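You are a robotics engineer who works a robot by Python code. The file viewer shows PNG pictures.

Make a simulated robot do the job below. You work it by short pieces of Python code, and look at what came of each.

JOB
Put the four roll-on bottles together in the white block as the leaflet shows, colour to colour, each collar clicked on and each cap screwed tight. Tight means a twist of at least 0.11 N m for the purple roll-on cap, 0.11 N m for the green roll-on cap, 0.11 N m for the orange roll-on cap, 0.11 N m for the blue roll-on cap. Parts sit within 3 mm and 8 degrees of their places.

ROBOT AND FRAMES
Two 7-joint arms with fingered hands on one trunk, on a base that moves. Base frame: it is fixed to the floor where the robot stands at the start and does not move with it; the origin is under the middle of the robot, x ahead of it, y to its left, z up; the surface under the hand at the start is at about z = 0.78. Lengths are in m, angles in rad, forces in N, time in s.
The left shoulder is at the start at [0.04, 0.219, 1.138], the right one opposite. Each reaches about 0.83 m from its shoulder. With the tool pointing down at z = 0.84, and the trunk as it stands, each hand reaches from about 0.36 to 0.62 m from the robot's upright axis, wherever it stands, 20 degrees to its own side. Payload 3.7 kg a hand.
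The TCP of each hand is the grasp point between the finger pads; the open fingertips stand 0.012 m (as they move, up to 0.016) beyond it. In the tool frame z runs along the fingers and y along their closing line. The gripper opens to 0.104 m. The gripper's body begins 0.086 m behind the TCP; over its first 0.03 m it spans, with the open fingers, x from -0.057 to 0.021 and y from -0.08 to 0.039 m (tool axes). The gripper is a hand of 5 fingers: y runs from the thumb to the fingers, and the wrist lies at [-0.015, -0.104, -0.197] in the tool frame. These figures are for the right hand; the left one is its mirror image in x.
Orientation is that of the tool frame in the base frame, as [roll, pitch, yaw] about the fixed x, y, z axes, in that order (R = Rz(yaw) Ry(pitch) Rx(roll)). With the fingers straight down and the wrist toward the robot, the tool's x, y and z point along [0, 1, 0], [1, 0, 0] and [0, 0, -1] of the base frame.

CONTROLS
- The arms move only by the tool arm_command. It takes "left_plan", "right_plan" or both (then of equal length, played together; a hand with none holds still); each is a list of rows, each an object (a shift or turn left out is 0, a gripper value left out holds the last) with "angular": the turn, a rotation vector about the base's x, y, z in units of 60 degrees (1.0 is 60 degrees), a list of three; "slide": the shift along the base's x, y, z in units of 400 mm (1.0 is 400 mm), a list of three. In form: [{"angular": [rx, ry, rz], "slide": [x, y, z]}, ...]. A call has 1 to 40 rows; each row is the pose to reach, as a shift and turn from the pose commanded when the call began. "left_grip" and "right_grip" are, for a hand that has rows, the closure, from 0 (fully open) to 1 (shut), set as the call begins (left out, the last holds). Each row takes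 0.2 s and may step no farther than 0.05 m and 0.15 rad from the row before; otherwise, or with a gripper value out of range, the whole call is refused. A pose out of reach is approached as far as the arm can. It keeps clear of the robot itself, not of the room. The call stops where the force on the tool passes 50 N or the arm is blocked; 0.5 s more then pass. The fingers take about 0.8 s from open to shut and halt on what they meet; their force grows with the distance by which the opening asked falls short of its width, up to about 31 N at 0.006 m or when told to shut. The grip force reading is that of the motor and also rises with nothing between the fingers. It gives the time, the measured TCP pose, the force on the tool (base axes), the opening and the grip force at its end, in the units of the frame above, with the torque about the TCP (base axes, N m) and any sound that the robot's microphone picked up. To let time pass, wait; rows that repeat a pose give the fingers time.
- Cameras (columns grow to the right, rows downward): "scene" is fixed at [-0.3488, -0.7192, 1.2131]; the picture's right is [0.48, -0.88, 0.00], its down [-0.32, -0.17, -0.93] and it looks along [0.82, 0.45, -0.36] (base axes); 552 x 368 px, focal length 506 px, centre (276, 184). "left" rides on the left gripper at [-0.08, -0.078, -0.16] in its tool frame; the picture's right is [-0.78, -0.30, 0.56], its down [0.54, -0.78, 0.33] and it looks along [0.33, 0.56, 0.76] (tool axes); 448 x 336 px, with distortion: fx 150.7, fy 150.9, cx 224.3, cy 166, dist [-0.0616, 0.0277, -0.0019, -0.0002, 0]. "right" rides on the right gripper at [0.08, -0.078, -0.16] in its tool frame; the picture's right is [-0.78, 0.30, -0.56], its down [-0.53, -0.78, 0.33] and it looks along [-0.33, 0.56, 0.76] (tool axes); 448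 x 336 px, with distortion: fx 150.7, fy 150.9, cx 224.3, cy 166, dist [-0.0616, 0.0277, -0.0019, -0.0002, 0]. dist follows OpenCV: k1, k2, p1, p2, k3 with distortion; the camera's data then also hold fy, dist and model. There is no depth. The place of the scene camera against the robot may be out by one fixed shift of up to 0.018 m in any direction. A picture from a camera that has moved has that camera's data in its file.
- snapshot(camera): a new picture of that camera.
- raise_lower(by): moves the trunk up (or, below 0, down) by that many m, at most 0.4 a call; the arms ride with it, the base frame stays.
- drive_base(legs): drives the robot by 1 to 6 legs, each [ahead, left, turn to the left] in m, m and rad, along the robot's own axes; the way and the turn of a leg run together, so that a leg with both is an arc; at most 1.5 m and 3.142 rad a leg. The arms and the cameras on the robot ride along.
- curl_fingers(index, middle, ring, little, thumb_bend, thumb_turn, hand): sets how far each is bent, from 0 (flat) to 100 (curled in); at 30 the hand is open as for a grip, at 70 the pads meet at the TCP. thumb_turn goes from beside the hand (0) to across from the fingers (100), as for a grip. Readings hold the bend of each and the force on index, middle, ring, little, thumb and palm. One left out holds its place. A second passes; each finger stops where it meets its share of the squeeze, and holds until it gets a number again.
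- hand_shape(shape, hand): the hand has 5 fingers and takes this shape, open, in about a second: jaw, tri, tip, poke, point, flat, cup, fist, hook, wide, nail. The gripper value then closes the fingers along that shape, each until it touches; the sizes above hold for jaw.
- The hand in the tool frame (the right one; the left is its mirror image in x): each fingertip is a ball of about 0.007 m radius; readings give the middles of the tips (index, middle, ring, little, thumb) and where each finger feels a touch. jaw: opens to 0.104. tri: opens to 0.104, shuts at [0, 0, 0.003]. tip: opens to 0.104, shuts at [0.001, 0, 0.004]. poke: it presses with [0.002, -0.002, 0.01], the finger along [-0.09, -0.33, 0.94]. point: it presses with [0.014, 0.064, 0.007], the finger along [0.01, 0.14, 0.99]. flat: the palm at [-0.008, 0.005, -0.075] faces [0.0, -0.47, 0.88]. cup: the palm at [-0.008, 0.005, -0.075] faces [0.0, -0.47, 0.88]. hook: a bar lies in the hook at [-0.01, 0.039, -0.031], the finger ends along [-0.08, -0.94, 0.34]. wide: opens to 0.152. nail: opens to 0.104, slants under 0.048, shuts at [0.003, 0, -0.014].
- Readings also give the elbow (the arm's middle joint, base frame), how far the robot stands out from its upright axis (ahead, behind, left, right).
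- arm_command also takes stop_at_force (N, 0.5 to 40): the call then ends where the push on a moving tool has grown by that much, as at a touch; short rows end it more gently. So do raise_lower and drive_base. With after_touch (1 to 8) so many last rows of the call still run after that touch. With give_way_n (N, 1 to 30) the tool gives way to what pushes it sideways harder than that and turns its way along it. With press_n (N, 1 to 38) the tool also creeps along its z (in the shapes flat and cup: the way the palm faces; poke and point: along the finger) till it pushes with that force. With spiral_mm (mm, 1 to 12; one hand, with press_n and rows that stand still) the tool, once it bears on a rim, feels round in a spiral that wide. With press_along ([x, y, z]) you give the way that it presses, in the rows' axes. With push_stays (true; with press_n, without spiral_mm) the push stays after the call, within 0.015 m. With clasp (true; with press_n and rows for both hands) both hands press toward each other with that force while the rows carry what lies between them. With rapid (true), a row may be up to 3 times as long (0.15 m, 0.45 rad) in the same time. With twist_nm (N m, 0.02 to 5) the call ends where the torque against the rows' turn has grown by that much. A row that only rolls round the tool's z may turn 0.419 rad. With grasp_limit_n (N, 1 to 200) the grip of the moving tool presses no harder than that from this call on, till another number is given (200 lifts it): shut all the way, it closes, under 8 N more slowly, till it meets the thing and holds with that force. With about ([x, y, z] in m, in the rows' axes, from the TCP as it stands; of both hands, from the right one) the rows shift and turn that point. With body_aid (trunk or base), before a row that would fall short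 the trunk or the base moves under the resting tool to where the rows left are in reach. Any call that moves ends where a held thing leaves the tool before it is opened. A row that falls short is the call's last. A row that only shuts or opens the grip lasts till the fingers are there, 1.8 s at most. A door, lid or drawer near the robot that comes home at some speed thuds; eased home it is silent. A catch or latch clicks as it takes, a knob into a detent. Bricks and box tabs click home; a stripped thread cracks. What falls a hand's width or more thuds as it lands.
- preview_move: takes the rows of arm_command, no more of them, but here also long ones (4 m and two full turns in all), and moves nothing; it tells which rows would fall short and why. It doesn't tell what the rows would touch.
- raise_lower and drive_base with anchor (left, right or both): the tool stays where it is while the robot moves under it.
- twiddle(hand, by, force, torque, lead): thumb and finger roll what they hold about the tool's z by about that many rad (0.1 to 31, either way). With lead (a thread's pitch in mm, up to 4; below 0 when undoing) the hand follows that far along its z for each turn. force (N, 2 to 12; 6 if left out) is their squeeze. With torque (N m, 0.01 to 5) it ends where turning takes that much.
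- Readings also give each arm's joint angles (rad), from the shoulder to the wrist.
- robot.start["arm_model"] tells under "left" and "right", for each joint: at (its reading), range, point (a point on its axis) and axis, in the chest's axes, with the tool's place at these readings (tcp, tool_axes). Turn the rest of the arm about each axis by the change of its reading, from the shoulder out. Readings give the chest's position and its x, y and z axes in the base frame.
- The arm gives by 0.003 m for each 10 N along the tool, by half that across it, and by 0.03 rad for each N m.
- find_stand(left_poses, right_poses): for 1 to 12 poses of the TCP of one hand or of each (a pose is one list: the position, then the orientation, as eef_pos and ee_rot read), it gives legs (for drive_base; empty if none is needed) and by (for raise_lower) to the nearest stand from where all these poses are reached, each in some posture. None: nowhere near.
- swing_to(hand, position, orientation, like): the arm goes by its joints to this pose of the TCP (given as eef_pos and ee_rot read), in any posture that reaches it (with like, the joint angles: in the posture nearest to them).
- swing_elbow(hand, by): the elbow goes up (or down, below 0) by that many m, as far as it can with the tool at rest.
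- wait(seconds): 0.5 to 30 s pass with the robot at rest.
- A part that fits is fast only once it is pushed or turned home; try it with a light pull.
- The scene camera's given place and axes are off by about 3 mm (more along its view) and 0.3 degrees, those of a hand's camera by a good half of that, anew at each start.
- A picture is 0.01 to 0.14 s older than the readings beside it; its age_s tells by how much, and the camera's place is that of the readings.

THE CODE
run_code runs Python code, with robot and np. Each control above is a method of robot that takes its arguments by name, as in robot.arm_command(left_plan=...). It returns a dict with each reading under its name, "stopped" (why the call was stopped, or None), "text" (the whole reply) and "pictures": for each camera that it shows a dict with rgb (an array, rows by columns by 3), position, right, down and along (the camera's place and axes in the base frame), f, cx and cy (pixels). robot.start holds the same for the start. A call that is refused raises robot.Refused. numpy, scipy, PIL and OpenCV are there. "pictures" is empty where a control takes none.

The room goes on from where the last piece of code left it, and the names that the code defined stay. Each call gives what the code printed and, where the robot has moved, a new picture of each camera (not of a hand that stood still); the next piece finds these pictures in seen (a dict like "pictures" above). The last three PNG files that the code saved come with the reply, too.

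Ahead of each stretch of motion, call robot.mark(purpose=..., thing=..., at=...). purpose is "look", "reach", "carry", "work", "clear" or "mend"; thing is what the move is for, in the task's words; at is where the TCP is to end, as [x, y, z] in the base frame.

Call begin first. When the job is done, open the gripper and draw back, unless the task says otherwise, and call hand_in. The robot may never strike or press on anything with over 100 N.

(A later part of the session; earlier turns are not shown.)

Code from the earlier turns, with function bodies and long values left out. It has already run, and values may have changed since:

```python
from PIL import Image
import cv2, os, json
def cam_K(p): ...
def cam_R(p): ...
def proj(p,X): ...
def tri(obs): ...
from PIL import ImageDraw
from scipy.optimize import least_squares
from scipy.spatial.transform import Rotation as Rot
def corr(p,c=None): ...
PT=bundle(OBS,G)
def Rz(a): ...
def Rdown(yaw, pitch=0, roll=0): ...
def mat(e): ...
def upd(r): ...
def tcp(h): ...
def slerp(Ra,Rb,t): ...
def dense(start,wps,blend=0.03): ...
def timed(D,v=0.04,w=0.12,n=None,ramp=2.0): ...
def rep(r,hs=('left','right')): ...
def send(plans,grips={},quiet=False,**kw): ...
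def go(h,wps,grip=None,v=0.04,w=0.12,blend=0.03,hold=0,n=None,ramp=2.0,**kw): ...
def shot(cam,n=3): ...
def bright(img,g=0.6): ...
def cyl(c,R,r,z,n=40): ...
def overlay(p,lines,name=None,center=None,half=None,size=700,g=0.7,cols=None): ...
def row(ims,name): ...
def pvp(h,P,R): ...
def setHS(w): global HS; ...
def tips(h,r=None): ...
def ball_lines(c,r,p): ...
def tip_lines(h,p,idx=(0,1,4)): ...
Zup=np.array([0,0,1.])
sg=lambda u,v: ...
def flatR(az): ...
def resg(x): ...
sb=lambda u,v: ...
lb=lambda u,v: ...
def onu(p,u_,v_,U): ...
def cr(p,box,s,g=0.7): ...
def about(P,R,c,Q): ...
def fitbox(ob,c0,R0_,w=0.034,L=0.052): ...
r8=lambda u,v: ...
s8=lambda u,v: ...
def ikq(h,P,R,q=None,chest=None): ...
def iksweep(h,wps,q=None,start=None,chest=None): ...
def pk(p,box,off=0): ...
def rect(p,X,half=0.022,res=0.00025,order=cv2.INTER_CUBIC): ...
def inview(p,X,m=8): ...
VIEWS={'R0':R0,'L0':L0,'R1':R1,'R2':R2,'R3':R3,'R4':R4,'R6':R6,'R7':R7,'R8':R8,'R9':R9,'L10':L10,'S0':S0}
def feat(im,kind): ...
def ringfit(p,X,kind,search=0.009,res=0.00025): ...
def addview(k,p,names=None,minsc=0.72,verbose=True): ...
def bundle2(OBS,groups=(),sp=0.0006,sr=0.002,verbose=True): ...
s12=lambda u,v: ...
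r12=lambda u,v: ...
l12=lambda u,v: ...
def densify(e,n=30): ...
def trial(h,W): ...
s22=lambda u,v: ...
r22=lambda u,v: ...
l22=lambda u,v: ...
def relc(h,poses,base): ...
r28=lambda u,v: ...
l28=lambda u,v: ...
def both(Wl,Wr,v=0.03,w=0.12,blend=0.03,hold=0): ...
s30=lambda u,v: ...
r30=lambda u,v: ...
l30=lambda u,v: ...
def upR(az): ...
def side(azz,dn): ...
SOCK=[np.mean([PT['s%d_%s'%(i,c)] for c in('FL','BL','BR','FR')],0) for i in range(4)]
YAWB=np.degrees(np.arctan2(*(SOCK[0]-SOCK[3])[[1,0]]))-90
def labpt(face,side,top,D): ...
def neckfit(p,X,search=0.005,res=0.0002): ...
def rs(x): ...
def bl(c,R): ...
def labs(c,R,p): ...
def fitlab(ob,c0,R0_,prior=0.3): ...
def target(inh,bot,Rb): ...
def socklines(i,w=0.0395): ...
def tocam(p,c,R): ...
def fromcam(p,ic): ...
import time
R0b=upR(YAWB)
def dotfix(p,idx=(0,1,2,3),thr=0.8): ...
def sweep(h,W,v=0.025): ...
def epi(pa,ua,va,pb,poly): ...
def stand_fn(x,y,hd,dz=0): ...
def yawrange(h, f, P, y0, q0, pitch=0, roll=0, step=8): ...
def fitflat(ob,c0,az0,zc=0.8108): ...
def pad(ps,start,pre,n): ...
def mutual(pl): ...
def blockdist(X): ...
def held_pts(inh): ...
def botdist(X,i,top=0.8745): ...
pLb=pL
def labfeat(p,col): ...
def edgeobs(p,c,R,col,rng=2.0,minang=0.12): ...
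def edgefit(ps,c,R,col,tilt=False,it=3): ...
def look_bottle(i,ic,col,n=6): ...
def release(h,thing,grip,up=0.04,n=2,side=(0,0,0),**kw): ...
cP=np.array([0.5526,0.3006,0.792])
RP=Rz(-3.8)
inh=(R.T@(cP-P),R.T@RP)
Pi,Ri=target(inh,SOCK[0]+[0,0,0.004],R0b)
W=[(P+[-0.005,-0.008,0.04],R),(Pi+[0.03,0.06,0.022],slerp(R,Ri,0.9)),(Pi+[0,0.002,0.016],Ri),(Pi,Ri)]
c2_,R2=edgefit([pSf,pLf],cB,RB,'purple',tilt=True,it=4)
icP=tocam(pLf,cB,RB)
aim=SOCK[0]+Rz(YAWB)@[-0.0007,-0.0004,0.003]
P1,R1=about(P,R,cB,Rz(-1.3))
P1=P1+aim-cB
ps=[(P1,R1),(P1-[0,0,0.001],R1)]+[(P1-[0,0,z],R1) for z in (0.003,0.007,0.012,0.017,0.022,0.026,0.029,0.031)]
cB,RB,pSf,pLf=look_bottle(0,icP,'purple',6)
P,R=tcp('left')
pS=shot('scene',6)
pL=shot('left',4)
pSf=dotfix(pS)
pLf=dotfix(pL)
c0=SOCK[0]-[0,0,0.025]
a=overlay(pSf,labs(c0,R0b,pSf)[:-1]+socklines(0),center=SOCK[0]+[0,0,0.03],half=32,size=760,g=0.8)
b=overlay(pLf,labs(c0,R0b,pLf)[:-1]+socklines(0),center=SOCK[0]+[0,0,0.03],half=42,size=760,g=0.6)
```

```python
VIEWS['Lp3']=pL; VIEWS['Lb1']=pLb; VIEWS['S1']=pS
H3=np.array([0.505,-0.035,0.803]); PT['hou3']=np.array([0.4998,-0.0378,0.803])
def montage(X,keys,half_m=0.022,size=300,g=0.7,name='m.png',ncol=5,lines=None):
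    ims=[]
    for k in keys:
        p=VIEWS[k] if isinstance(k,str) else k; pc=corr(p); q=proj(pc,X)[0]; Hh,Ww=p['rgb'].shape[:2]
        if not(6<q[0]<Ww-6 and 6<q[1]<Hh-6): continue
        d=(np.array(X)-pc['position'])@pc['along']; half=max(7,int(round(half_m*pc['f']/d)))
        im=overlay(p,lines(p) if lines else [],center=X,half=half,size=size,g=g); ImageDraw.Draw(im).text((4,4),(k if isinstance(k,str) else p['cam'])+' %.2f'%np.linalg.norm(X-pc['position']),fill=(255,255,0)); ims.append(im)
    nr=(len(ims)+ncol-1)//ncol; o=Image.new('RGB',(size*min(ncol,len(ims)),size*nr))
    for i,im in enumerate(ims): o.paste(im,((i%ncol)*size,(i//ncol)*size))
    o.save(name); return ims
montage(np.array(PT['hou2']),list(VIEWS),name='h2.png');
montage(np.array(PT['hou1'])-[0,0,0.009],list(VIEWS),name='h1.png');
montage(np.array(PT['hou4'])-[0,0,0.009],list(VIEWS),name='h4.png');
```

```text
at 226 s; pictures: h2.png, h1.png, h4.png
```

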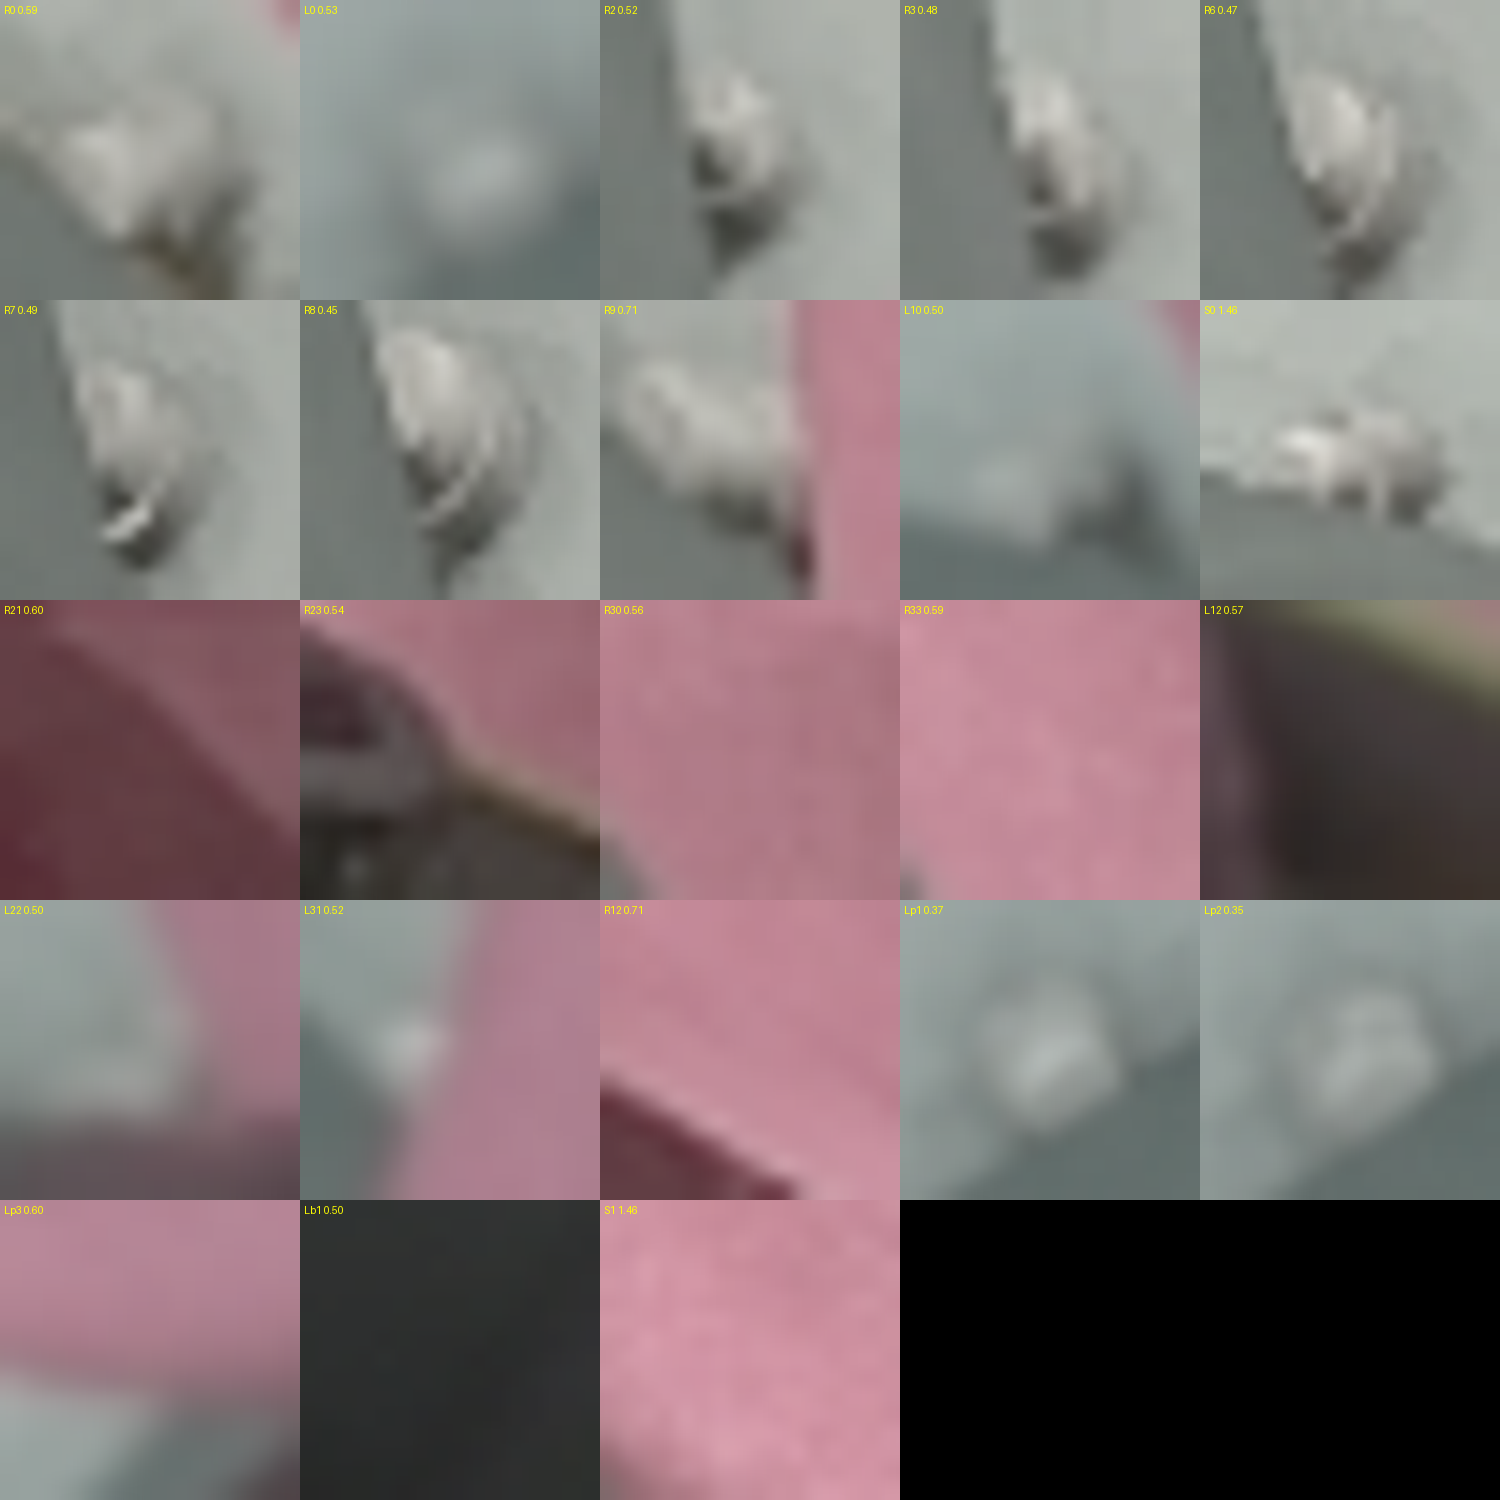

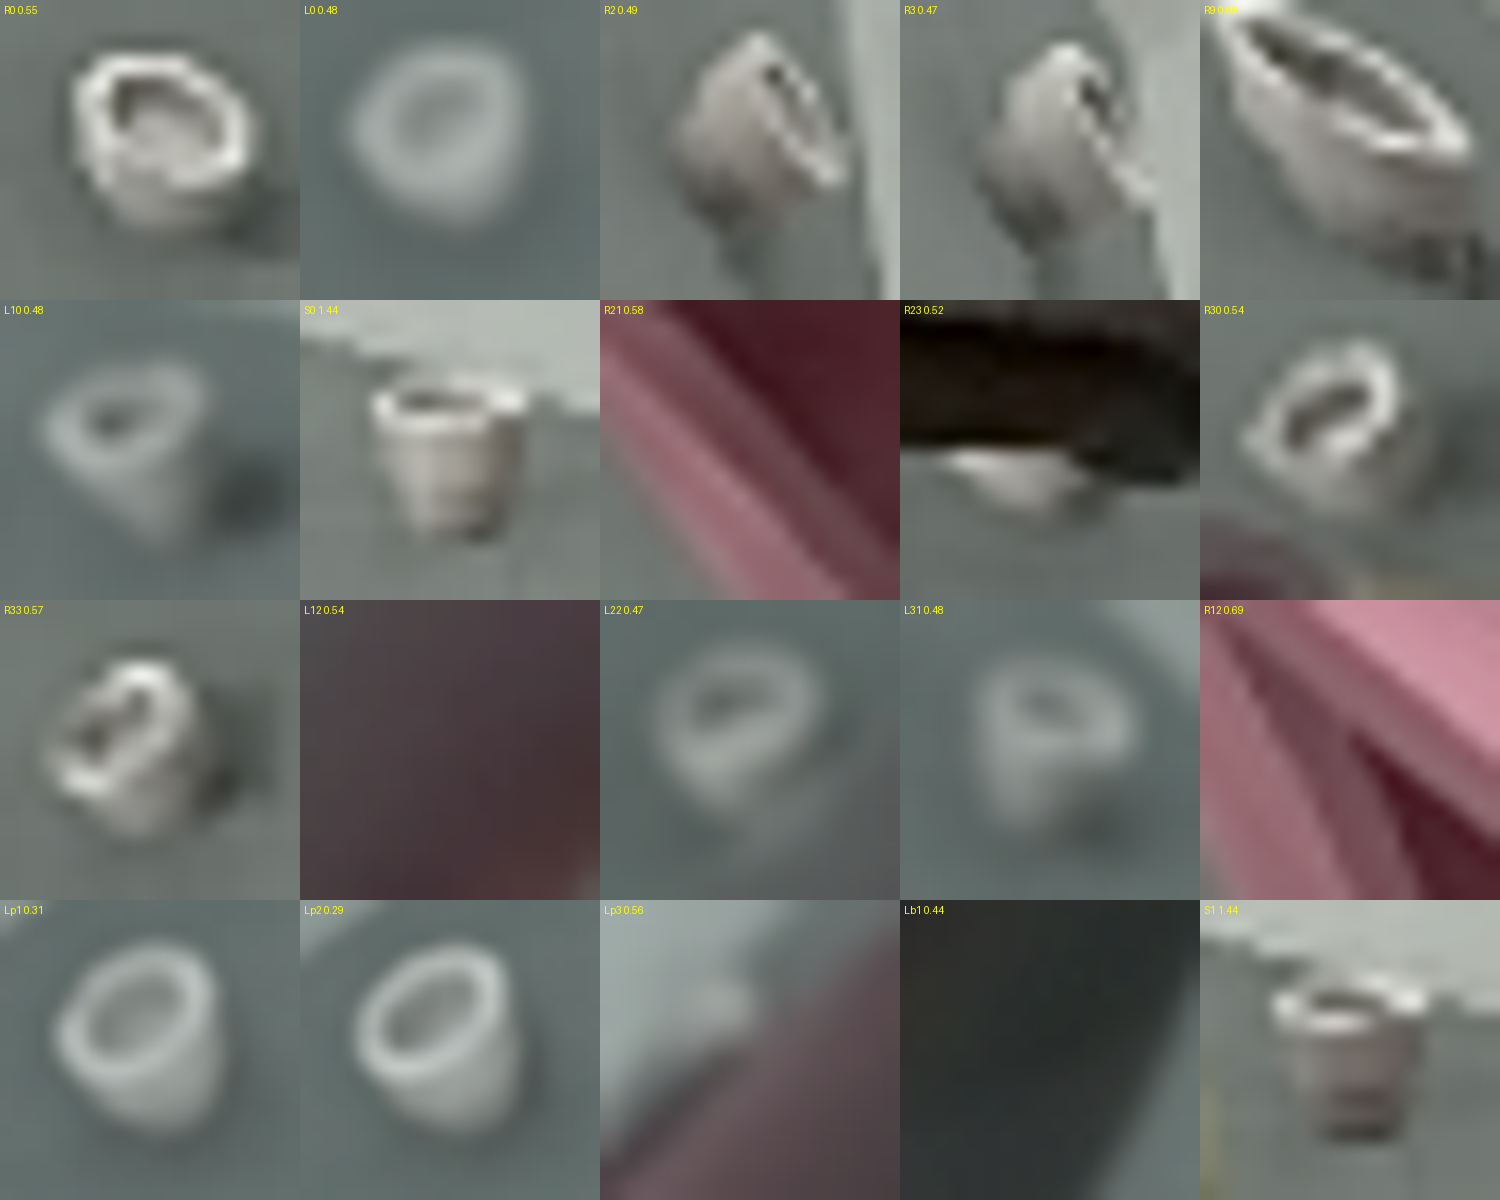

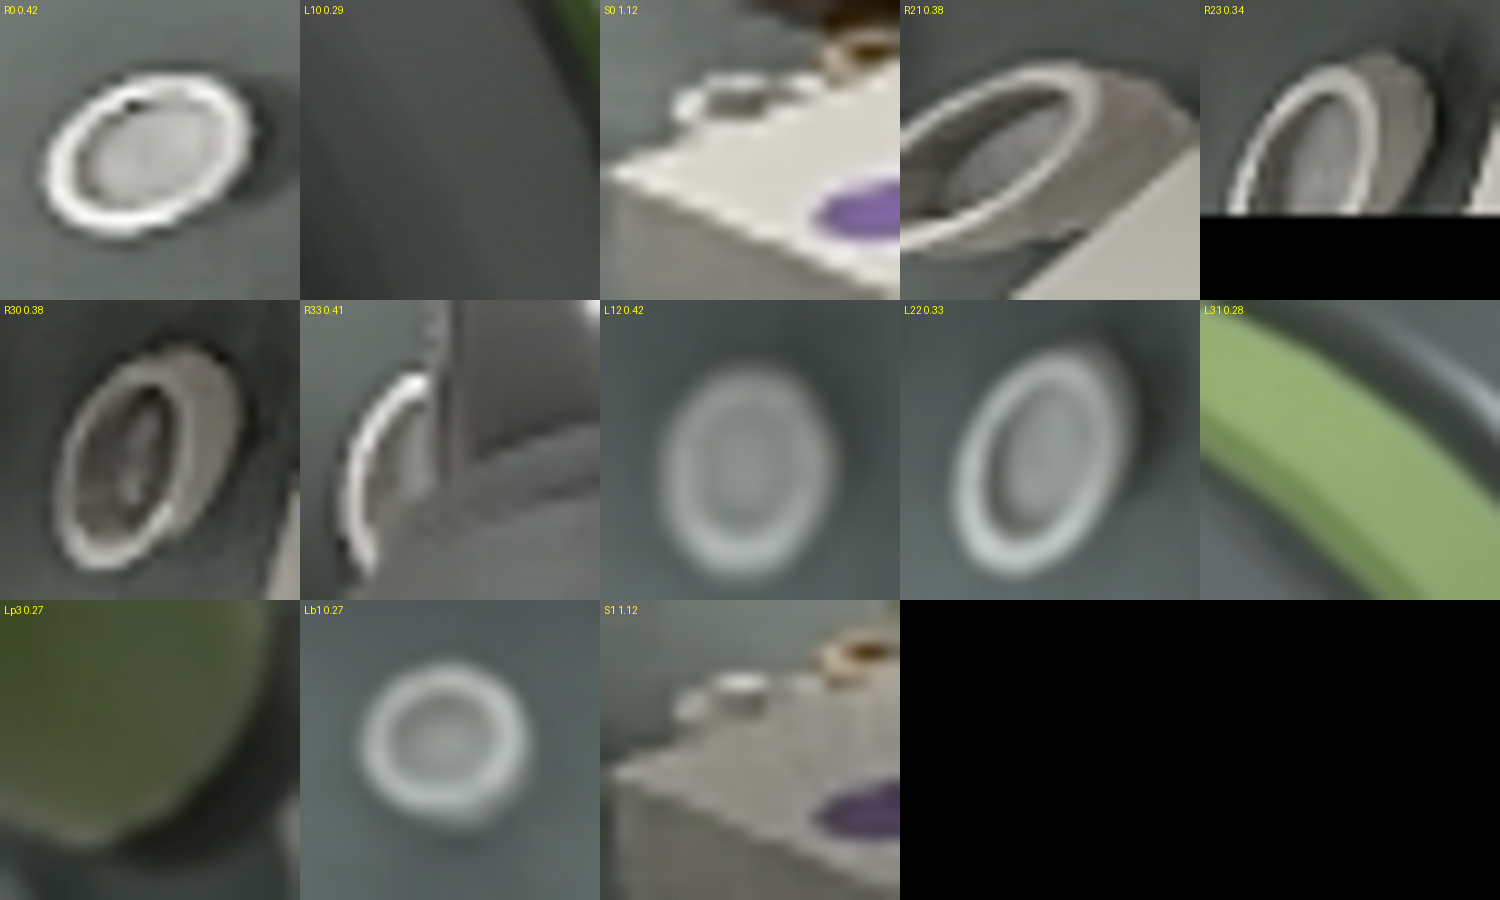

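```python
pS=shot('scene',12); VIEWS['S1']=dotfix(pS); VIEWS['Lp3']=dotfix(VIEWS['Lp3']); VIEWS['Lb1']=dotfix(pLb)
HD=dict(ro=0.0107,ri=0.0083,hc=0.0112,rp=0.0073,H=0.0195)
def axR(a):
    a=np.array(a,float)/np.linalg.norm(a); x=np.cross([0.3,0.1,1],a) if abs(a[2])<0.8 else np.cross([1,0,0],a); x/=np.linalg.norm(x); return np.array([x,np.cross(a,x),a]).T
def hou_lines(m,a):
    R=axR(a); return [cyl(m,R,HD['ro'],0),cyl(m,R,HD['ri'],0),cyl(m,R,HD['ro'],-HD['hc']),cyl(m,R,HD['rp'],-HD['H'])]
m3=np.array([0.4998,-0.0378,0.8028]); a3=Rz(185)@[1.,0,0]
ims=montage(m3-a3*0.008,['S1','Lp3','Lb1',pLf],size=380,name='s.png',half_m=0.024)
ims=montage(m3-a3*0.008,['S1','Lp3','Lb1',pLf],size=380,name='l.png',half_m=0.024,lines=lambda p:hou_lines(m3,a3))
```

```text
dotfix scene 4 [0.5 0.1 0. ]
dotfix left 3 [-0.7 -0.1  0. ]
dotfix left 4 [0.  1.4 0. ]
at 226 s; pictures: s.png, l.png
```

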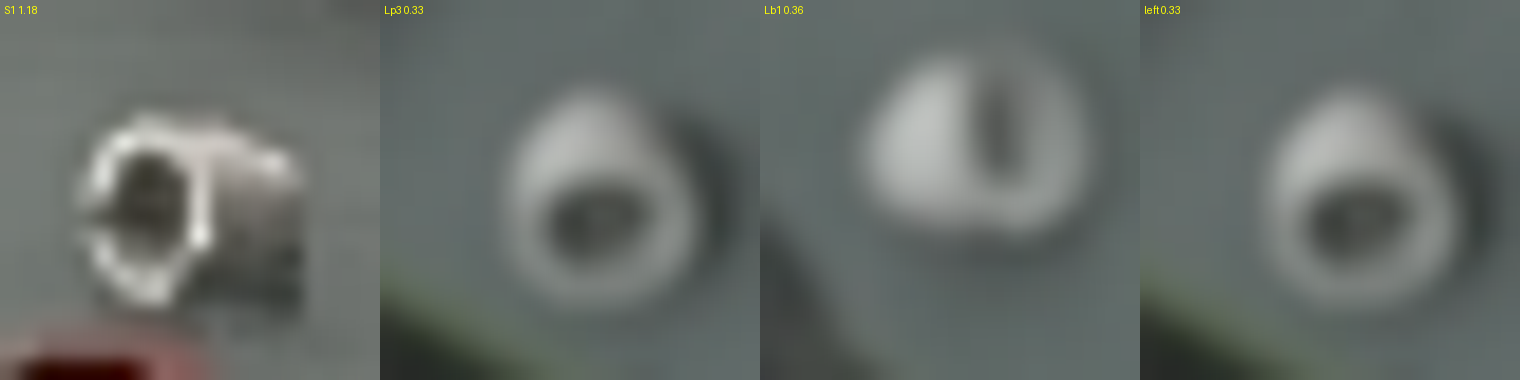

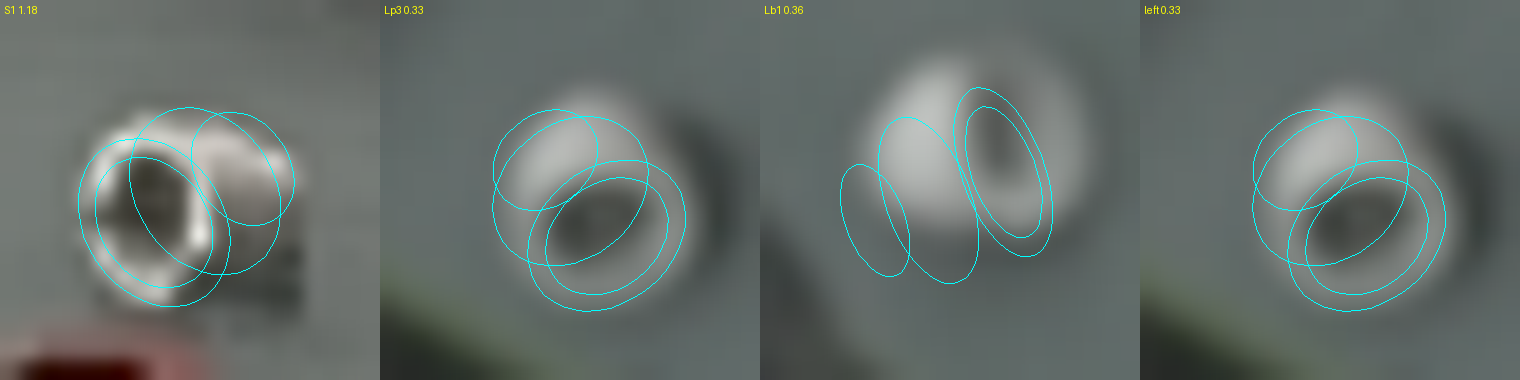

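```python
PSF={'left':1.05,'right':0.55,'scene':0.5}
def rays_box(p,box,ss):
    pc=corr(p); x0,y0,x1,y1=box; g=(np.arange(ss)+0.5)/ss-0.5
    U,V=np.meshgrid((np.arange(x0,x1)[:,None]+g).ravel(),(np.arange(y0,y1)[:,None]+g).ravel())
    K,D=cam_K(pc); x=cv2.undistortPointsIter(np.stack([U,V],-1).reshape(-1,1,2),K,D,None,None,(cv2.TERM_CRITERIA_COUNT|cv2.TERM_CRITERIA_EPS,20,1e-9))[:,0]
    d=np.c_[x,np.ones(len(x))]@cam_R(pc); d/=np.linalg.norm(d,axis=1)[:,None]
    return np.array(pc['position'],float),d,U.shape
def hit_rev(prof,m,a,o,d):
    R=axR(a); oo=R.T@(o-m); dd=d@R; T_=np.full(len(d),np.inf); ID=np.full(len(d),-1); N=np.zeros_like(d)
    for k,((r0,z0),(r1,z1)) in enumerate(zip(prof[:-1],prof[1:])):
        if abs(z1-z0)<1e-9:
            t=(z0-oo[2])/dd[:,2]; rr=np.hypot(oo[0]+t*dd[:,0],oo[1]+t*dd[:,1]); cand=[(t,(rr>=min(r0,r1))&(rr<=max(r0,r1)))]
        else:
            s=(r1-r0)/(z1-z0); b0=r0+s*(oo[2]-z0); b1=s*dd[:,2]
            A=dd[:,0]**2+dd[:,1]**2-b1**2; B=oo[0]*dd[:,0]+oo[1]*dd[:,1]-b0*b1; C=oo[0]**2+oo[1]**2-b0**2; ds=B*B-A*C; sq=np.sqrt(np.maximum(ds,0)); cand=[]
            for sg in(-1,1):
                t=(-B+sg*sq)/A; z=oo[2]+t*dd[:,2]; cand.append((t,(ds>0)&(z>=min(z0,z1))&(z<=max(z0,z1))))
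        L_=np.hypot(r1-r0,z1-z0); nr,nz=(z1-z0)/L_,-(r1-r0)/L_
        for t,ok in cand:
            ok=ok&(t>0)&(t<T_); T_[ok]=t[ok]; ID[ok]=k; X=oo+t[ok,None]*dd[ok]; rr=np.hypot(X[:,0],X[:,1])+1e-12
            N[ok]=np.c_[X[:,0]/rr*nr,X[:,1]/rr*nr,np.full(len(X),nz)]
    return T_,ID,N@R.T
def hit_caps(caps,o,d):
    T_=np.full(len(d),np.inf)
    for c_,r_ in caps:
        b=d@(c_-o); ds=b*b-((c_-o)@(c_-o)-r_*r_); t=np.where(ds>0,b-np.sqrt(np.maximum(ds,0)),np.inf); T_=np.minimum(T_,t)
    return T_
def prof_hou(D=None):
    D=D or HD; return [(0,-D['H']),(D['rp'],-D['H']),(D['rp'],-D['hc']),(D['ro'],-D['hc']),(D['ro'],0),(D['ri'],0),(D['ri'],-D.get('dc',0.009)),(0,-D.get('dc',0.009))],[0,0,0,0,1,2,3]
class Patch:
    def __init__(s,p,X,rad,ss=4,occ=None,color=False):
        s.p=p; pc=corr(p); R=cam_R(pc); pts=proj(pc,np.array([X+rad*(R[0]*i+R[1]*j) for i,j in((1,0),(-1,0),(0,1),(0,-1),(.7,.7),(-.7,.7),(.7,-.7),(-.7,-.7))]))
        Hh,Ww=p['rgb'].shape[:2]; s.box=(max(0,int(pts[:,0].min()-3)),max(0,int(pts[:,1].min()-3)),min(Ww,int(pts[:,0].max()+5)),min(Hh,int(pts[:,1].max()+5)))
        s.o,s.d,s.sh=rays_box(p,s.box,ss); s.ss=ss; im=p['rgb'][s.box[1]:s.box[3],s.box[0]:s.box[2]].astype(float)
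        s.I=im.reshape(-1,3) if color else (im@[0.3,0.59,0.11]).reshape(-1,1); s.shape=im.shape[:2]; s.sig=PSF[p['cam']]
        s.Tocc=hit_caps(occ,s.o,s.d) if occ else np.full(len(s.d),np.inf); s.X=X
        yy,xx=np.mgrid[:s.sh[0],:s.sh[1]]; s.xx=(xx/s.sh[1]*2-1).ravel(); s.yy=(yy/s.sh[0]*2-1).ravel(); s.w=np.ones(len(s.I))
    def down(s,B):
        B=B.reshape(s.sh+(-1,)).astype(np.float32); B=cv2.GaussianBlur(B,(0,0),max(0.3,np.sqrt(max(s.sig**2-1/12,0.01))*s.ss),borderType=cv2.BORDER_REPLICATE).reshape(s.sh+(-1,))
        return B.reshape(s.shape[0],s.ss,s.shape[1],s.ss,-1).mean((1,3)).reshape(len(s.I),-1).astype(float)
    def model(s,objs,lam=0.02):
        T_=s.Tocc.copy(); G=np.where(np.isfinite(T_),-2,-1); N=np.zeros_like(s.d); ng=0
        for (prof,grp),m,a in objs:
            t,ID,n=hit_rev(prof,m,a,s.o,s.d); ok=t<T_; T_[ok]=t[ok]; G[ok]=np.array(grp)[ID[ok]]+ng; N[ok]=n[ok]; ng+=max(grp)+1
        cols=[];reg=[]
        bg=(G==-1)*1.0; cols+=[bg,bg*s.xx,bg*s.yy,bg*s.xx**2,bg*s.yy**2,bg*s.xx*s.yy,(G==-2)*1.0]; reg+=[1e-3,lam,lam,5*lam,5*lam,5*lam,1e-3]
        for g in range(ng):
            mk=(G==g)*1.0; cols+=[mk,mk*N[:,0],mk*N[:,1],mk*N[:,2]]; reg+=[1e-3,lam*5,lam*5,lam*5]
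        A=s.down(np.stack(cols,1)); Aw=A*s.w[:,None]; co=np.linalg.solve(A.T@Aw+np.diag(reg),Aw.T@s.I); s.fit=A@co
        return ((s.fit-s.I)*np.sqrt(s.w)[:,None]).ravel()
    def show(s,size=260,g=0.7):
        f=lambda a:Image.fromarray(bright(np.clip(np.repeat(a.reshape(s.shape+(-1,)),3//a.shape[1],2),0,255).astype(np.uint8),g)).resize((size,size),Image.BICUBIC)
        o=Image.new('RGB',(size,2*size)); o.paste(f(s.I),(0,0)); o.paste(f(s.fit),(0,size)); return o
def pfit(patches,objs_fn,x0,steps,prior=None,fs=8,nfev=25):
    x0=np.array(x0,float); steps=np.array(steps,float)
    def rs(y):
        x=x0+(y-10)*steps; o=[pt.model(objs_fn(x,j)) for j,pt in enumerate(patches)]
        return np.concatenate(o+([prior(x)] if prior else []))
    def jac(y):
        return np.stack([(rs(y+e*0.5)-rs(y-e*0.5)) for e in np.eye(len(y))],1)
    s=least_squares(rs,np.full(len(x0),10.),jac=jac,loss='soft_l1',f_scale=fs,max_nfev=nfev,xtol=2e-3); rs(s.x)
    return x0+(s.x-10)*steps,float(np.sqrt(np.mean(s.fun**2)))
def dirv(az,el): return Rz(az)@np.array([np.cos(np.radians(el)),0,np.sin(np.radians(el))])
t0=time.time()
PS=[Patch(VIEWS[k],m3-a3*0.008,0.02) for k in ('S1','Lp3','Lb1')]
fn=lambda x,j:[(prof_hou(),x[:3]+([0,0,0] if j==0 else [x[3+2*j],x[4+2*j],0]),dirv(x[3],x[4]))]
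x,e=pfit(PS,fn,list(m3+[0,-0.001,0.001])+[170,15,0,0,0,0],[0.0005]*3+[2,2]+[0.0005]*4,prior=lambda x:x[5:]*5000)
print(x.round(4),e,time.time()-t0); row([p.show(360) for p in PS],'s.png')
```

```text
[ 4.993000e-01 -3.740000e-02  8.042000e-01  1.642886e+02  1.852170e+01
  8.000000e-04 -1.000000e-04 -1.300000e-03 -3.000000e-03] 11.429476355175533 4.676488876342773
[None, None, None]
at 226 s; pictures: s.png
```

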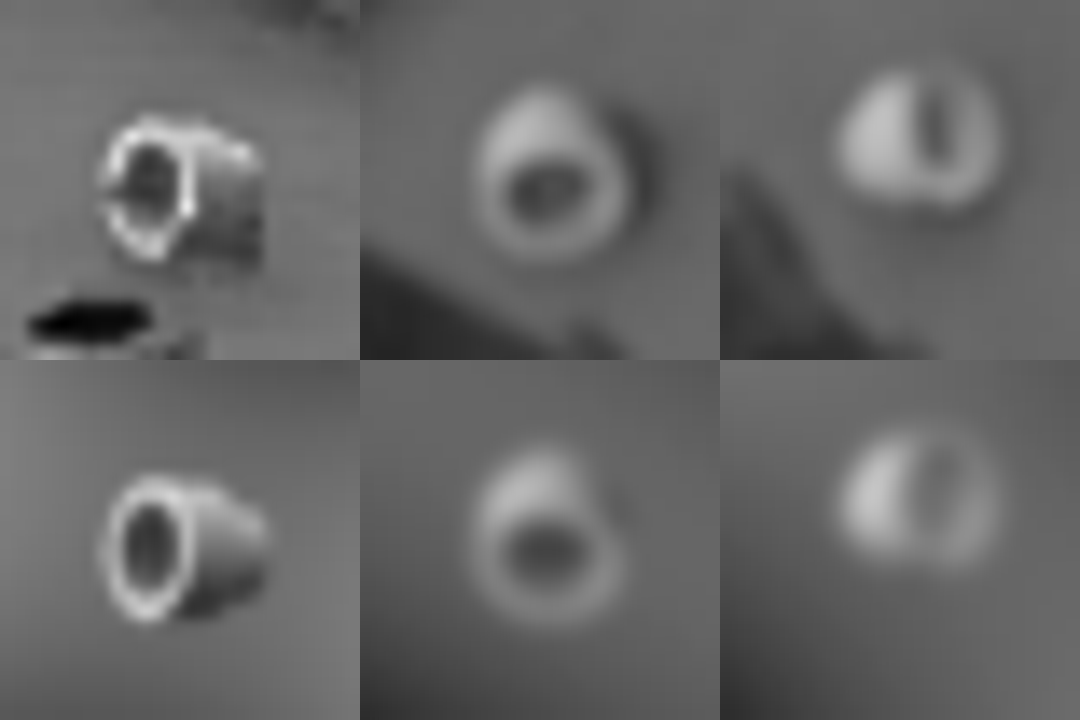

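```python
PSF['left']=0.85
def focus(pt,X,rad):
    # weight: pixels whose ray passes within rad of X
    v=X-pt.o; dist=np.linalg.norm(v-(pt.d@v)[:,None]*pt.d,axis=1); pt.w=np.clip(pt.down((dist<rad)[:,None]*1.0)[:,0],0,1)+1e-4; return pt
def mkp(p,X,rad,**k): return focus(Patch(p,X,rad,**k),X,rad)
h1=np.array(PT['hou1']); h4=np.array(PT['hou4'])
sets=[(h1,k) for k in ('R0','R2','R30','Lp1','Lp2','S0')]+[(h4,k) for k in ('R0','R30','L22','Lb1')]
PS=[mkp(VIEWS[k],X-[0,0,0.009],0.019) for X,k in sets]+[mkp(VIEWS[k],x[:3]-dirv(x[3],x[4])*0.009,0.019) for k in ('S1','Lp3','Lb1')]
m3,a3=x[:3].copy(),dirv(x[3],x[4])
# first each view's own offset, then the shared dimensions
off=[]
for j,pt in enumerate(PS):
    m,a=(sets[j][0],Zup) if j<len(sets) else (m3,a3); Rc=cam_R(corr(pt.p))
    y,e=pfit([pt],lambda x,_:[(prof_hou(),m+x[0]*Rc[0]+x[1]*Rc[1],a)],[0,0],[0.0005]*2,nfev=8); off.append((m+y[0]*Rc[0]+y[1]*Rc[1],a,Rc))
keys=['ro','ri','hc','rp','H','dc']; HD['dc']=0.009
for it in range(2):
    y,e=pfit(PS,lambda x,j:[(prof_hou(dict(zip(keys,x))),off[j][0],off[j][1])],[HD[k] for k in keys],[0.0004]*6,nfev=8); HD.update(dict(zip(keys,y))); print(np.round(y,4),e)
    for j,pt in enumerate(PS):
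        m,a,Rc=off[j]; y,e=pfit([pt],lambda x,_:[(prof_hou(),m+x[0]*Rc[0]+x[1]*Rc[1],a)],[0,0],[0.0005]*2,nfev=6); off[j]=(m+y[0]*Rc[0]+y[1]*Rc[1],a,Rc)
row([p.show(120) for p in PS],'s.png')
print('h1',tri([(corr(PS[j].p),*proj(corr(PS[j].p),off[j][0])[0]) for j in range(6)]))
print('h4',tri([(corr(PS[j].p),*proj(corr(PS[j].p),off[j][0])[0]) for j in range(6,10)]))
```

```text
[0.0106 0.0082 0.01   0.0085 0.0158 0.01  ] 6.483087877659524
[0.0106 0.0082 0.01   0.0085 0.0158 0.01  ] 6.405516754455975
[None, None, None, None, None, None, None, None, None, None, None, None, None]
h1 (array([0.68311058, 0.18724458, 0.81204872]), [0.0005185745242524166, 0.0022388769492693405, 0.001688373389654848, 0.0014365005128101794, 6.446284847495283e-05, 0.0006212436922920229])
h4 (array([0.35178808, 0.04055678, 0.81272609]), [0.00039937329170877813, 0.0008488260296354226, 0.000609498368948494, 0.0011598711708264398])
at 226 s; pictures: s.png
```

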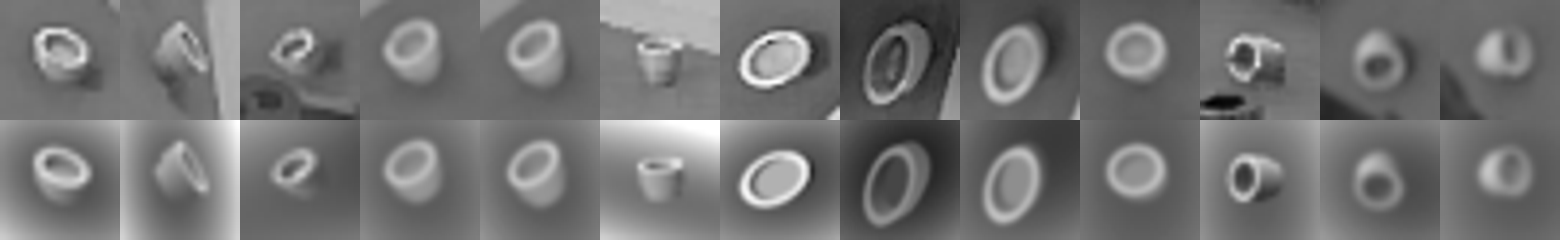

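```python
HD.update(rp=0.0074,H=0.0198,hc=0.0105,dc=0.0097,ro=0.0106,ri=0.0082)
h4=np.array([0.3516,0.0408,0.812]); h1=np.array([0.6828,0.1872,0.812])
P,R=tcp('left'); Rg=Rdown(-18)
robot.mark(purpose='clear',thing='purple roll-on bottle',at=[0.351,0.03,0.9])
ps=[(P,R)]*3+timed(dense((P,R),[(P+[0,0,0.048],R),(np.array([0.351,0.03,0.9]),Rg)],0.015),v=0.03,ramp=1.2)
r=send({'left':ps},{'left':0.48})
robot.mark(purpose='reach',thing='white housing',at=(h4+[0,0,-0.001]).tolist())
r=robot.hand_shape(shape='tip',hand='left'); upd(r); rep(r,['left']); print(r['left_fingertips'],r['left_bend'])
pL=shot('left',4); pS=shot('scene',4)
Image.fromarray(bright(pL['rgb'],0.7)).resize((1120,840),Image.BICUBIC).save('l.png')
cr(pS,(60,90,260,250),5,0.8).save('s.png')
```

```text
t 229.6 stopped: None
  left pos [0.3514, 0.0315, 0.8979] rot [3.14, -0.005, 1.256] F [-0.4, 0.5, -0.3] T [-0.02, -0.05, 0.01] w 0.0538 gf 0.0 ff [0.1, 0.0, 0.0, 0.1, 0.0, 0.0] q [1.34, 0.54, -1.55, 2.39, 0.71, -1.61, 1.49]
  > left joints allow a turn about the tool's z of: [4.363, -1.396]
t 230.5 stopped: None
  left pos [0.3515, 0.0315, 0.8977] rot [3.14, -0.005, 1.256] F [-1.0, 0.2, 0.5] T [0.02, -0.01, 0.0] w 0.0921 gf 0.1 ff [0.1, 0.0, 0.0, 0.1, 0.0, 0.1] q [1.34, 0.54, -1.56, 2.39, 0.71, -1.61, 1.49]
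[[-0.001, 0.0582, 0.0017], [0.0094, -0.0038, -0.0423], [0.0247, -0.0059, -0.0567], [0.0368, -0.0091, -0.0624], [0.0, -0.059, 0.0027]] [32.0, 90.0, 95.0, 96.0, 34.0, 98.0]
at 234 s; pictures: scene, left, l.png, s.png
```

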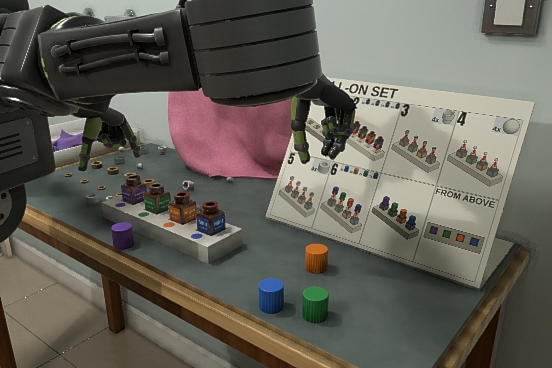

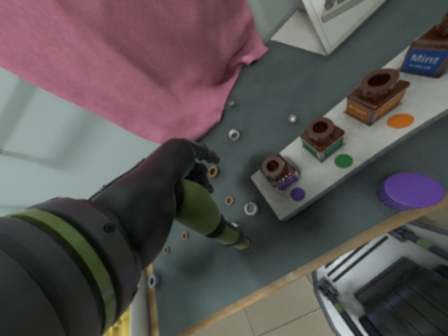

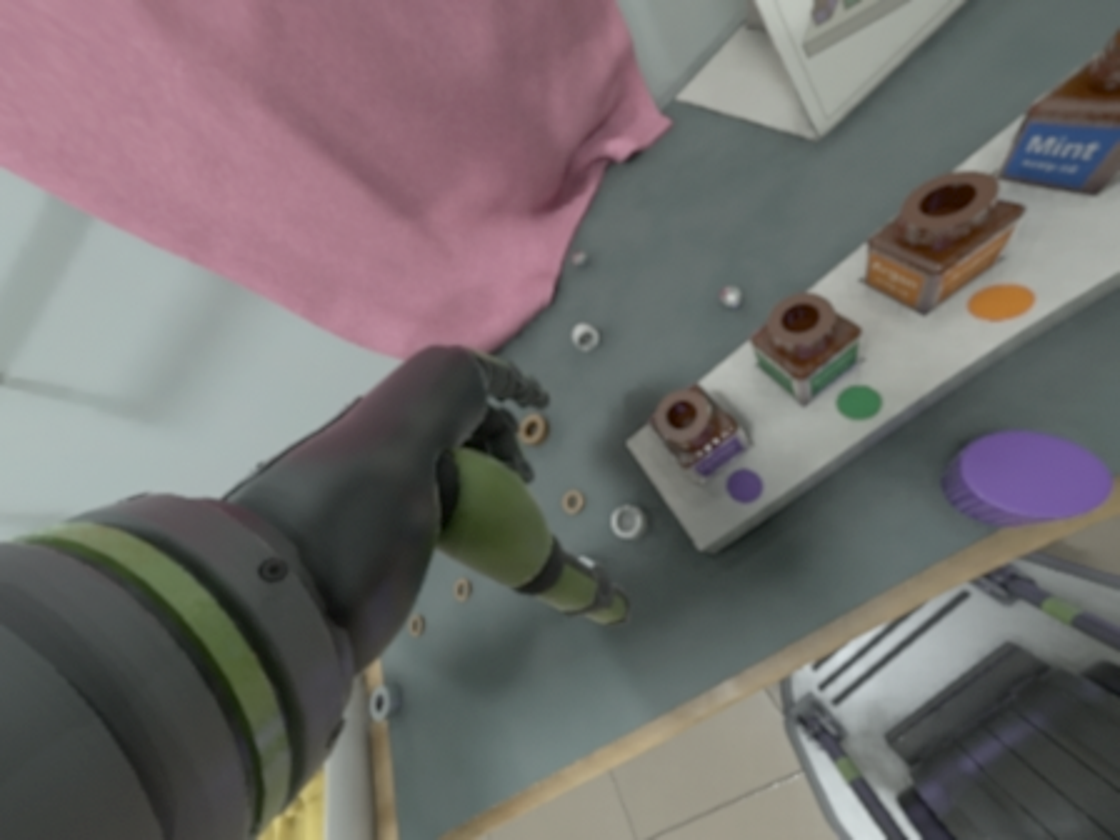

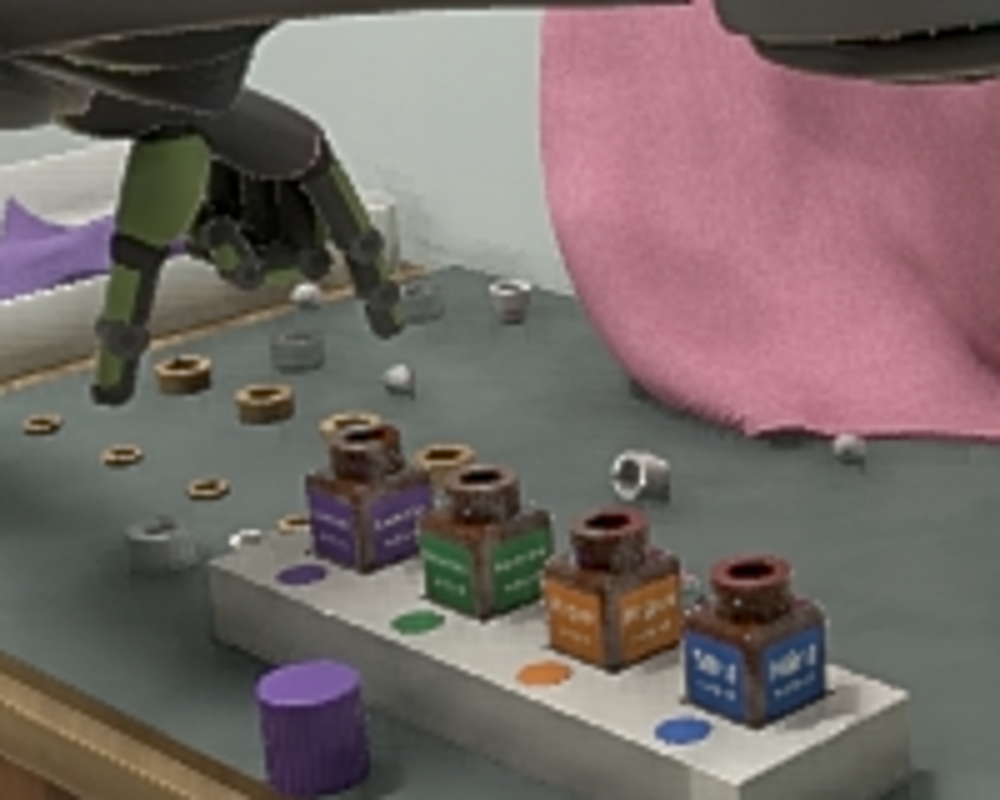

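```python
VIEWS['Lh0']=dotfix(pL); VIEWS['S2']=dotfix(pS)
def fit_up(p,X,prof,rad,dz=-0.008,occ=None,a=Zup,show=None):
    pt=mkp(p,np.array(X)+np.array(a)*dz,rad,occ=occ)
    y,e=pfit([pt],lambda x,_:[(prof,np.array(X)+[x[0],x[1],0],a)],[0,0],[0.0005]*2,nfev=12); fit_up.pt=pt
    return np.array(X)+[y[0],y[1],0],e
print(fit_up(VIEWS['Lh0'],h4,prof_hou(),0.017),fit_up(pL,h4,prof_hou(),0.017))
Pg=h4+[0,0,-0.0005]
W=[(Pg+[0,0,0.04],Rg),(Pg,Rg)]
trial('left',W)
r=go('left',W,grip=0.645,v=0.025,hold=1); print(r['left_fingertips'])
pL=shot('left',5); pS=shot('scene',4)
def tipocc(h,r=0.0085): return [(t,r) for t in tips(h)[[0,4]]]
X,e=fit_up(pL,h4,prof_hou(),0.016); print(X,e,'tips',tips('left')[[0,4]].round(4))
a=overlay(pS,hou_lines(h4,Zup)+tip_lines('left',pS,(0,4)),center=h4+[0,0,0.01],half=24,size=760,g=0.8)
b=overlay(pL,hou_lines(X,Zup)[:2]+tip_lines('left',pL,(0,4)),center=h4,half=36,size=760,g=0.6)
row([a,b],'s.png')
```

```text
dotfix left 3 [-1.  -0.4  0. ]
dotfix scene 4 [0.5 0.1 0. ]
(array([0.35111123, 0.0408976 , 0.812     ]), 4.487958338212236) (array([0.35024063, 0.0406804 , 0.812     ]), 4.586221079819777)
5 every row is in reach | q [ 1.17  0.59 -1.72  2.3   0.43 -1.45  1.49] 0.0001 0.008 ('table', 0)
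t 238.7 stopped: None
  left pos [0.3532, 0.0386, 0.8119] rot [3.14, 0.004, 1.254] F [0.0, 0.0, 0.6] T [-0.02, -0.02, 0.02] w 0.0312 gf 0.1 ff [0.0, 0.0, 0.0, 0.0, 0.0, 0.0] q [1.18, 0.59, -1.71, 2.31, 0.44, -1.45, 1.49]
  > left joints allow a turn about the tool's z of: [1.047, -1.396]
[[0.0003, 0.0247, 0.0035], [0.0093, -0.0041, -0.0466], [0.0247, -0.0059, -0.0567], [0.0361, -0.0077, -0.0615], [0.0009, -0.0246, 0.0033]]
[0.35556444 0.0410768  0.812     ] 4.158821315158228 tips [[0.3768 0.0312 0.8084]
 [0.3301 0.0471 0.8086]]
[(87, 169, 15.833333333333334), (190, 160, 10.555555555555555)]
at 239 s; pictures: scene, left, s.png
```

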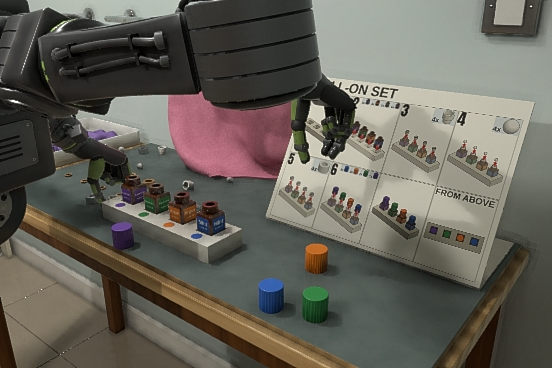

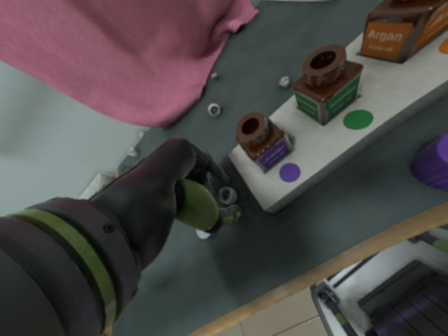

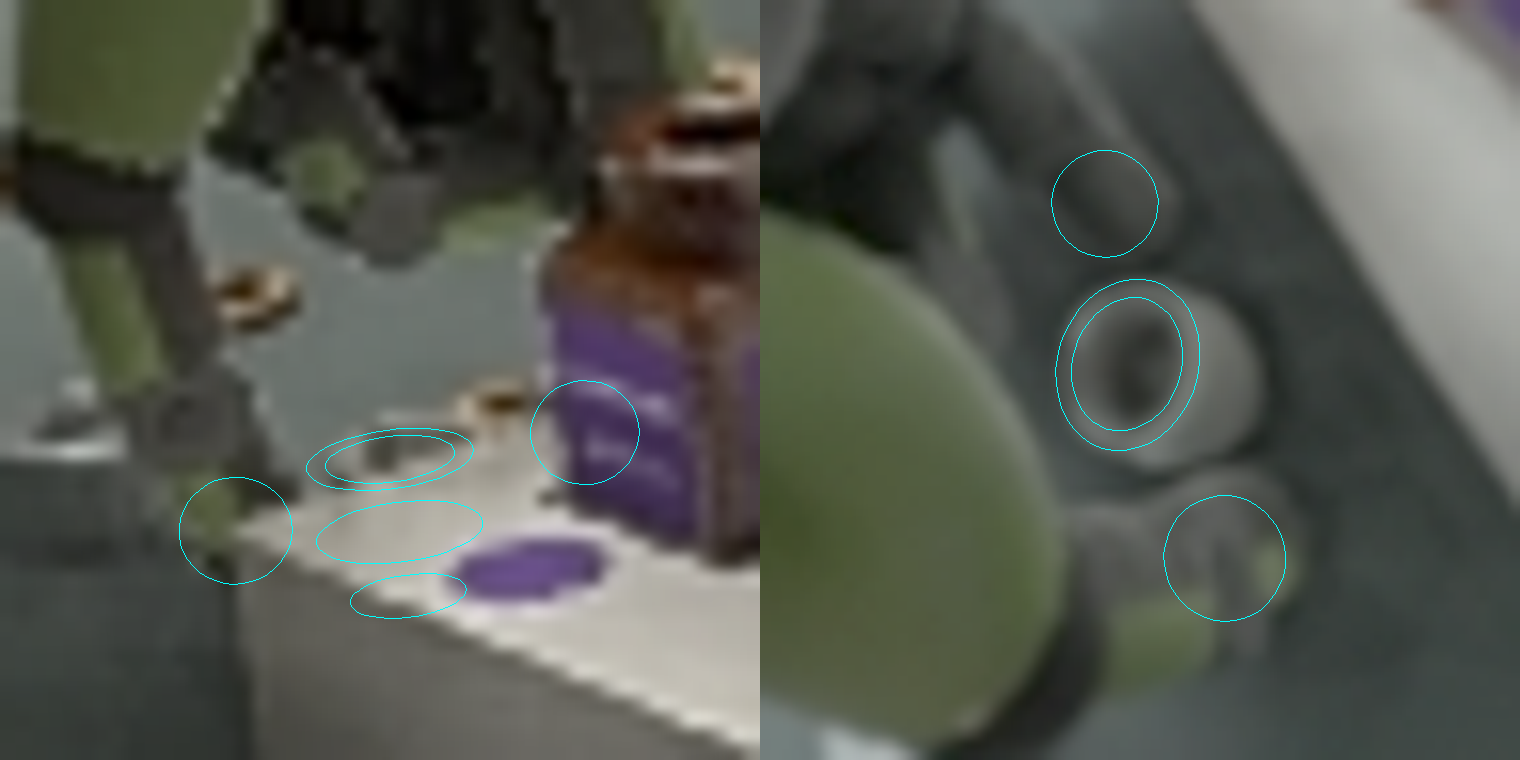

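```python
MOUNT={'left':[],'right':[]}
def logm(p,P,R,h):
    M=cam_R(p); x=(R.T@(np.array(p['position'])-P),M@R)
    if not any(np.allclose(x[0],y[0],atol=2e-6) for y in MOUNT[h]): MOUNT[h].append(x)
logm(VIEWS['Lp1'],np.array([0.5536,0.3032,0.8717]),mat([-3.129,-0.001,1.552]),'left')
logm(VIEWS['Lp2'],np.array([0.5564,0.3006,0.8414]),mat([-3.142,0.001,1.542]),'left')
logm(pLb,np.array([0.426,0.099,0.8926]),mat([-3.141,-0.006,0.437]),'left')
for h in('left','right'): logm(robot.start['pictures'][h],np.array(robot.start[h+'_eef_pos']),mat(robot.start[h+'_ee_rot']),h)
_shot=shot
def shot(cam,n=3):
    p=_shot(cam,n)
    if cam!='scene': p['tcp']=tcp(cam); logm(p,*p['tcp'],cam)
    return p
pL=shot('left',5)
for a,b in MOUNT['left']: print(a.round(4),b.round(4).tolist())
def mount(h):
    t=np.mean([a for a,b in MOUNT[h]],0); nom=np.array([-0.08 if h=='left' else 0.08,-0.078,-0.16]); n=len(MOUNT[h]); t=(t*n+nom*8)/(n+8)
    return t,Rot.from_matrix(np.array([b for a,b in MOUNT[h]])).mean().as_matrix()
def at_tool(p,P,R):
    t,M=mount(p['cam']); q={k:v for k,v in p.items() if k!='corrected'}; q['position']=P+R@t; q['right'],q['down'],q['along']=M@R.T; return q
pT=at_tool(pL,*tcp('left'))
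X,e=fit_up(pT,h4,prof_hou(),0.014); P,R=tcp('left'); print(X,e,'in tool',(R.T@(X-P)).round(4))
b=overlay(pT,hou_lines(X,Zup)[:3]+tip_lines('left',pT,(0,4)),center=h4,half=30,size=760,g=0.5)
row([b,fit_up.pt.show(380,0.5)],'s.png')
```

```text
[-0.0801 -0.0761 -0.1598] [[-0.7749, -0.2964, 0.5583], [0.5362, -0.7759, 0.3323], [0.3347, 0.5569, 0.7602]]
[-0.0818 -0.0768 -0.1594] [[-0.7769, -0.2945, 0.5565], [0.5335, -0.7773, 0.3334], [0.3344, 0.5559, 0.761]]
[-0.0803 -0.0767 -0.1593] [[-0.7762, -0.2955, 0.557], [0.5347, -0.7766, 0.3331], [0.3341, 0.5564, 0.7608]]
[-0.0809 -0.078  -0.1599] [[-0.7751, -0.298, 0.5571], [0.5373, -0.7748, 0.3331], [0.3324, 0.5576, 0.7607]]
[-0.0805 -0.0774 -0.1603] [[-0.7769, -0.2964, 0.5555], [0.5347, -0.7765, 0.3334], [0.3325, 0.556, 0.7618]]
[0.35536484 0.04148948 0.812     ] 3.8858747336892803 in tool [ 0.0034  0.0012 -0.0001]
[(196, 166, 12.666666666666666), None]
at 239 s; pictures: s.png
```

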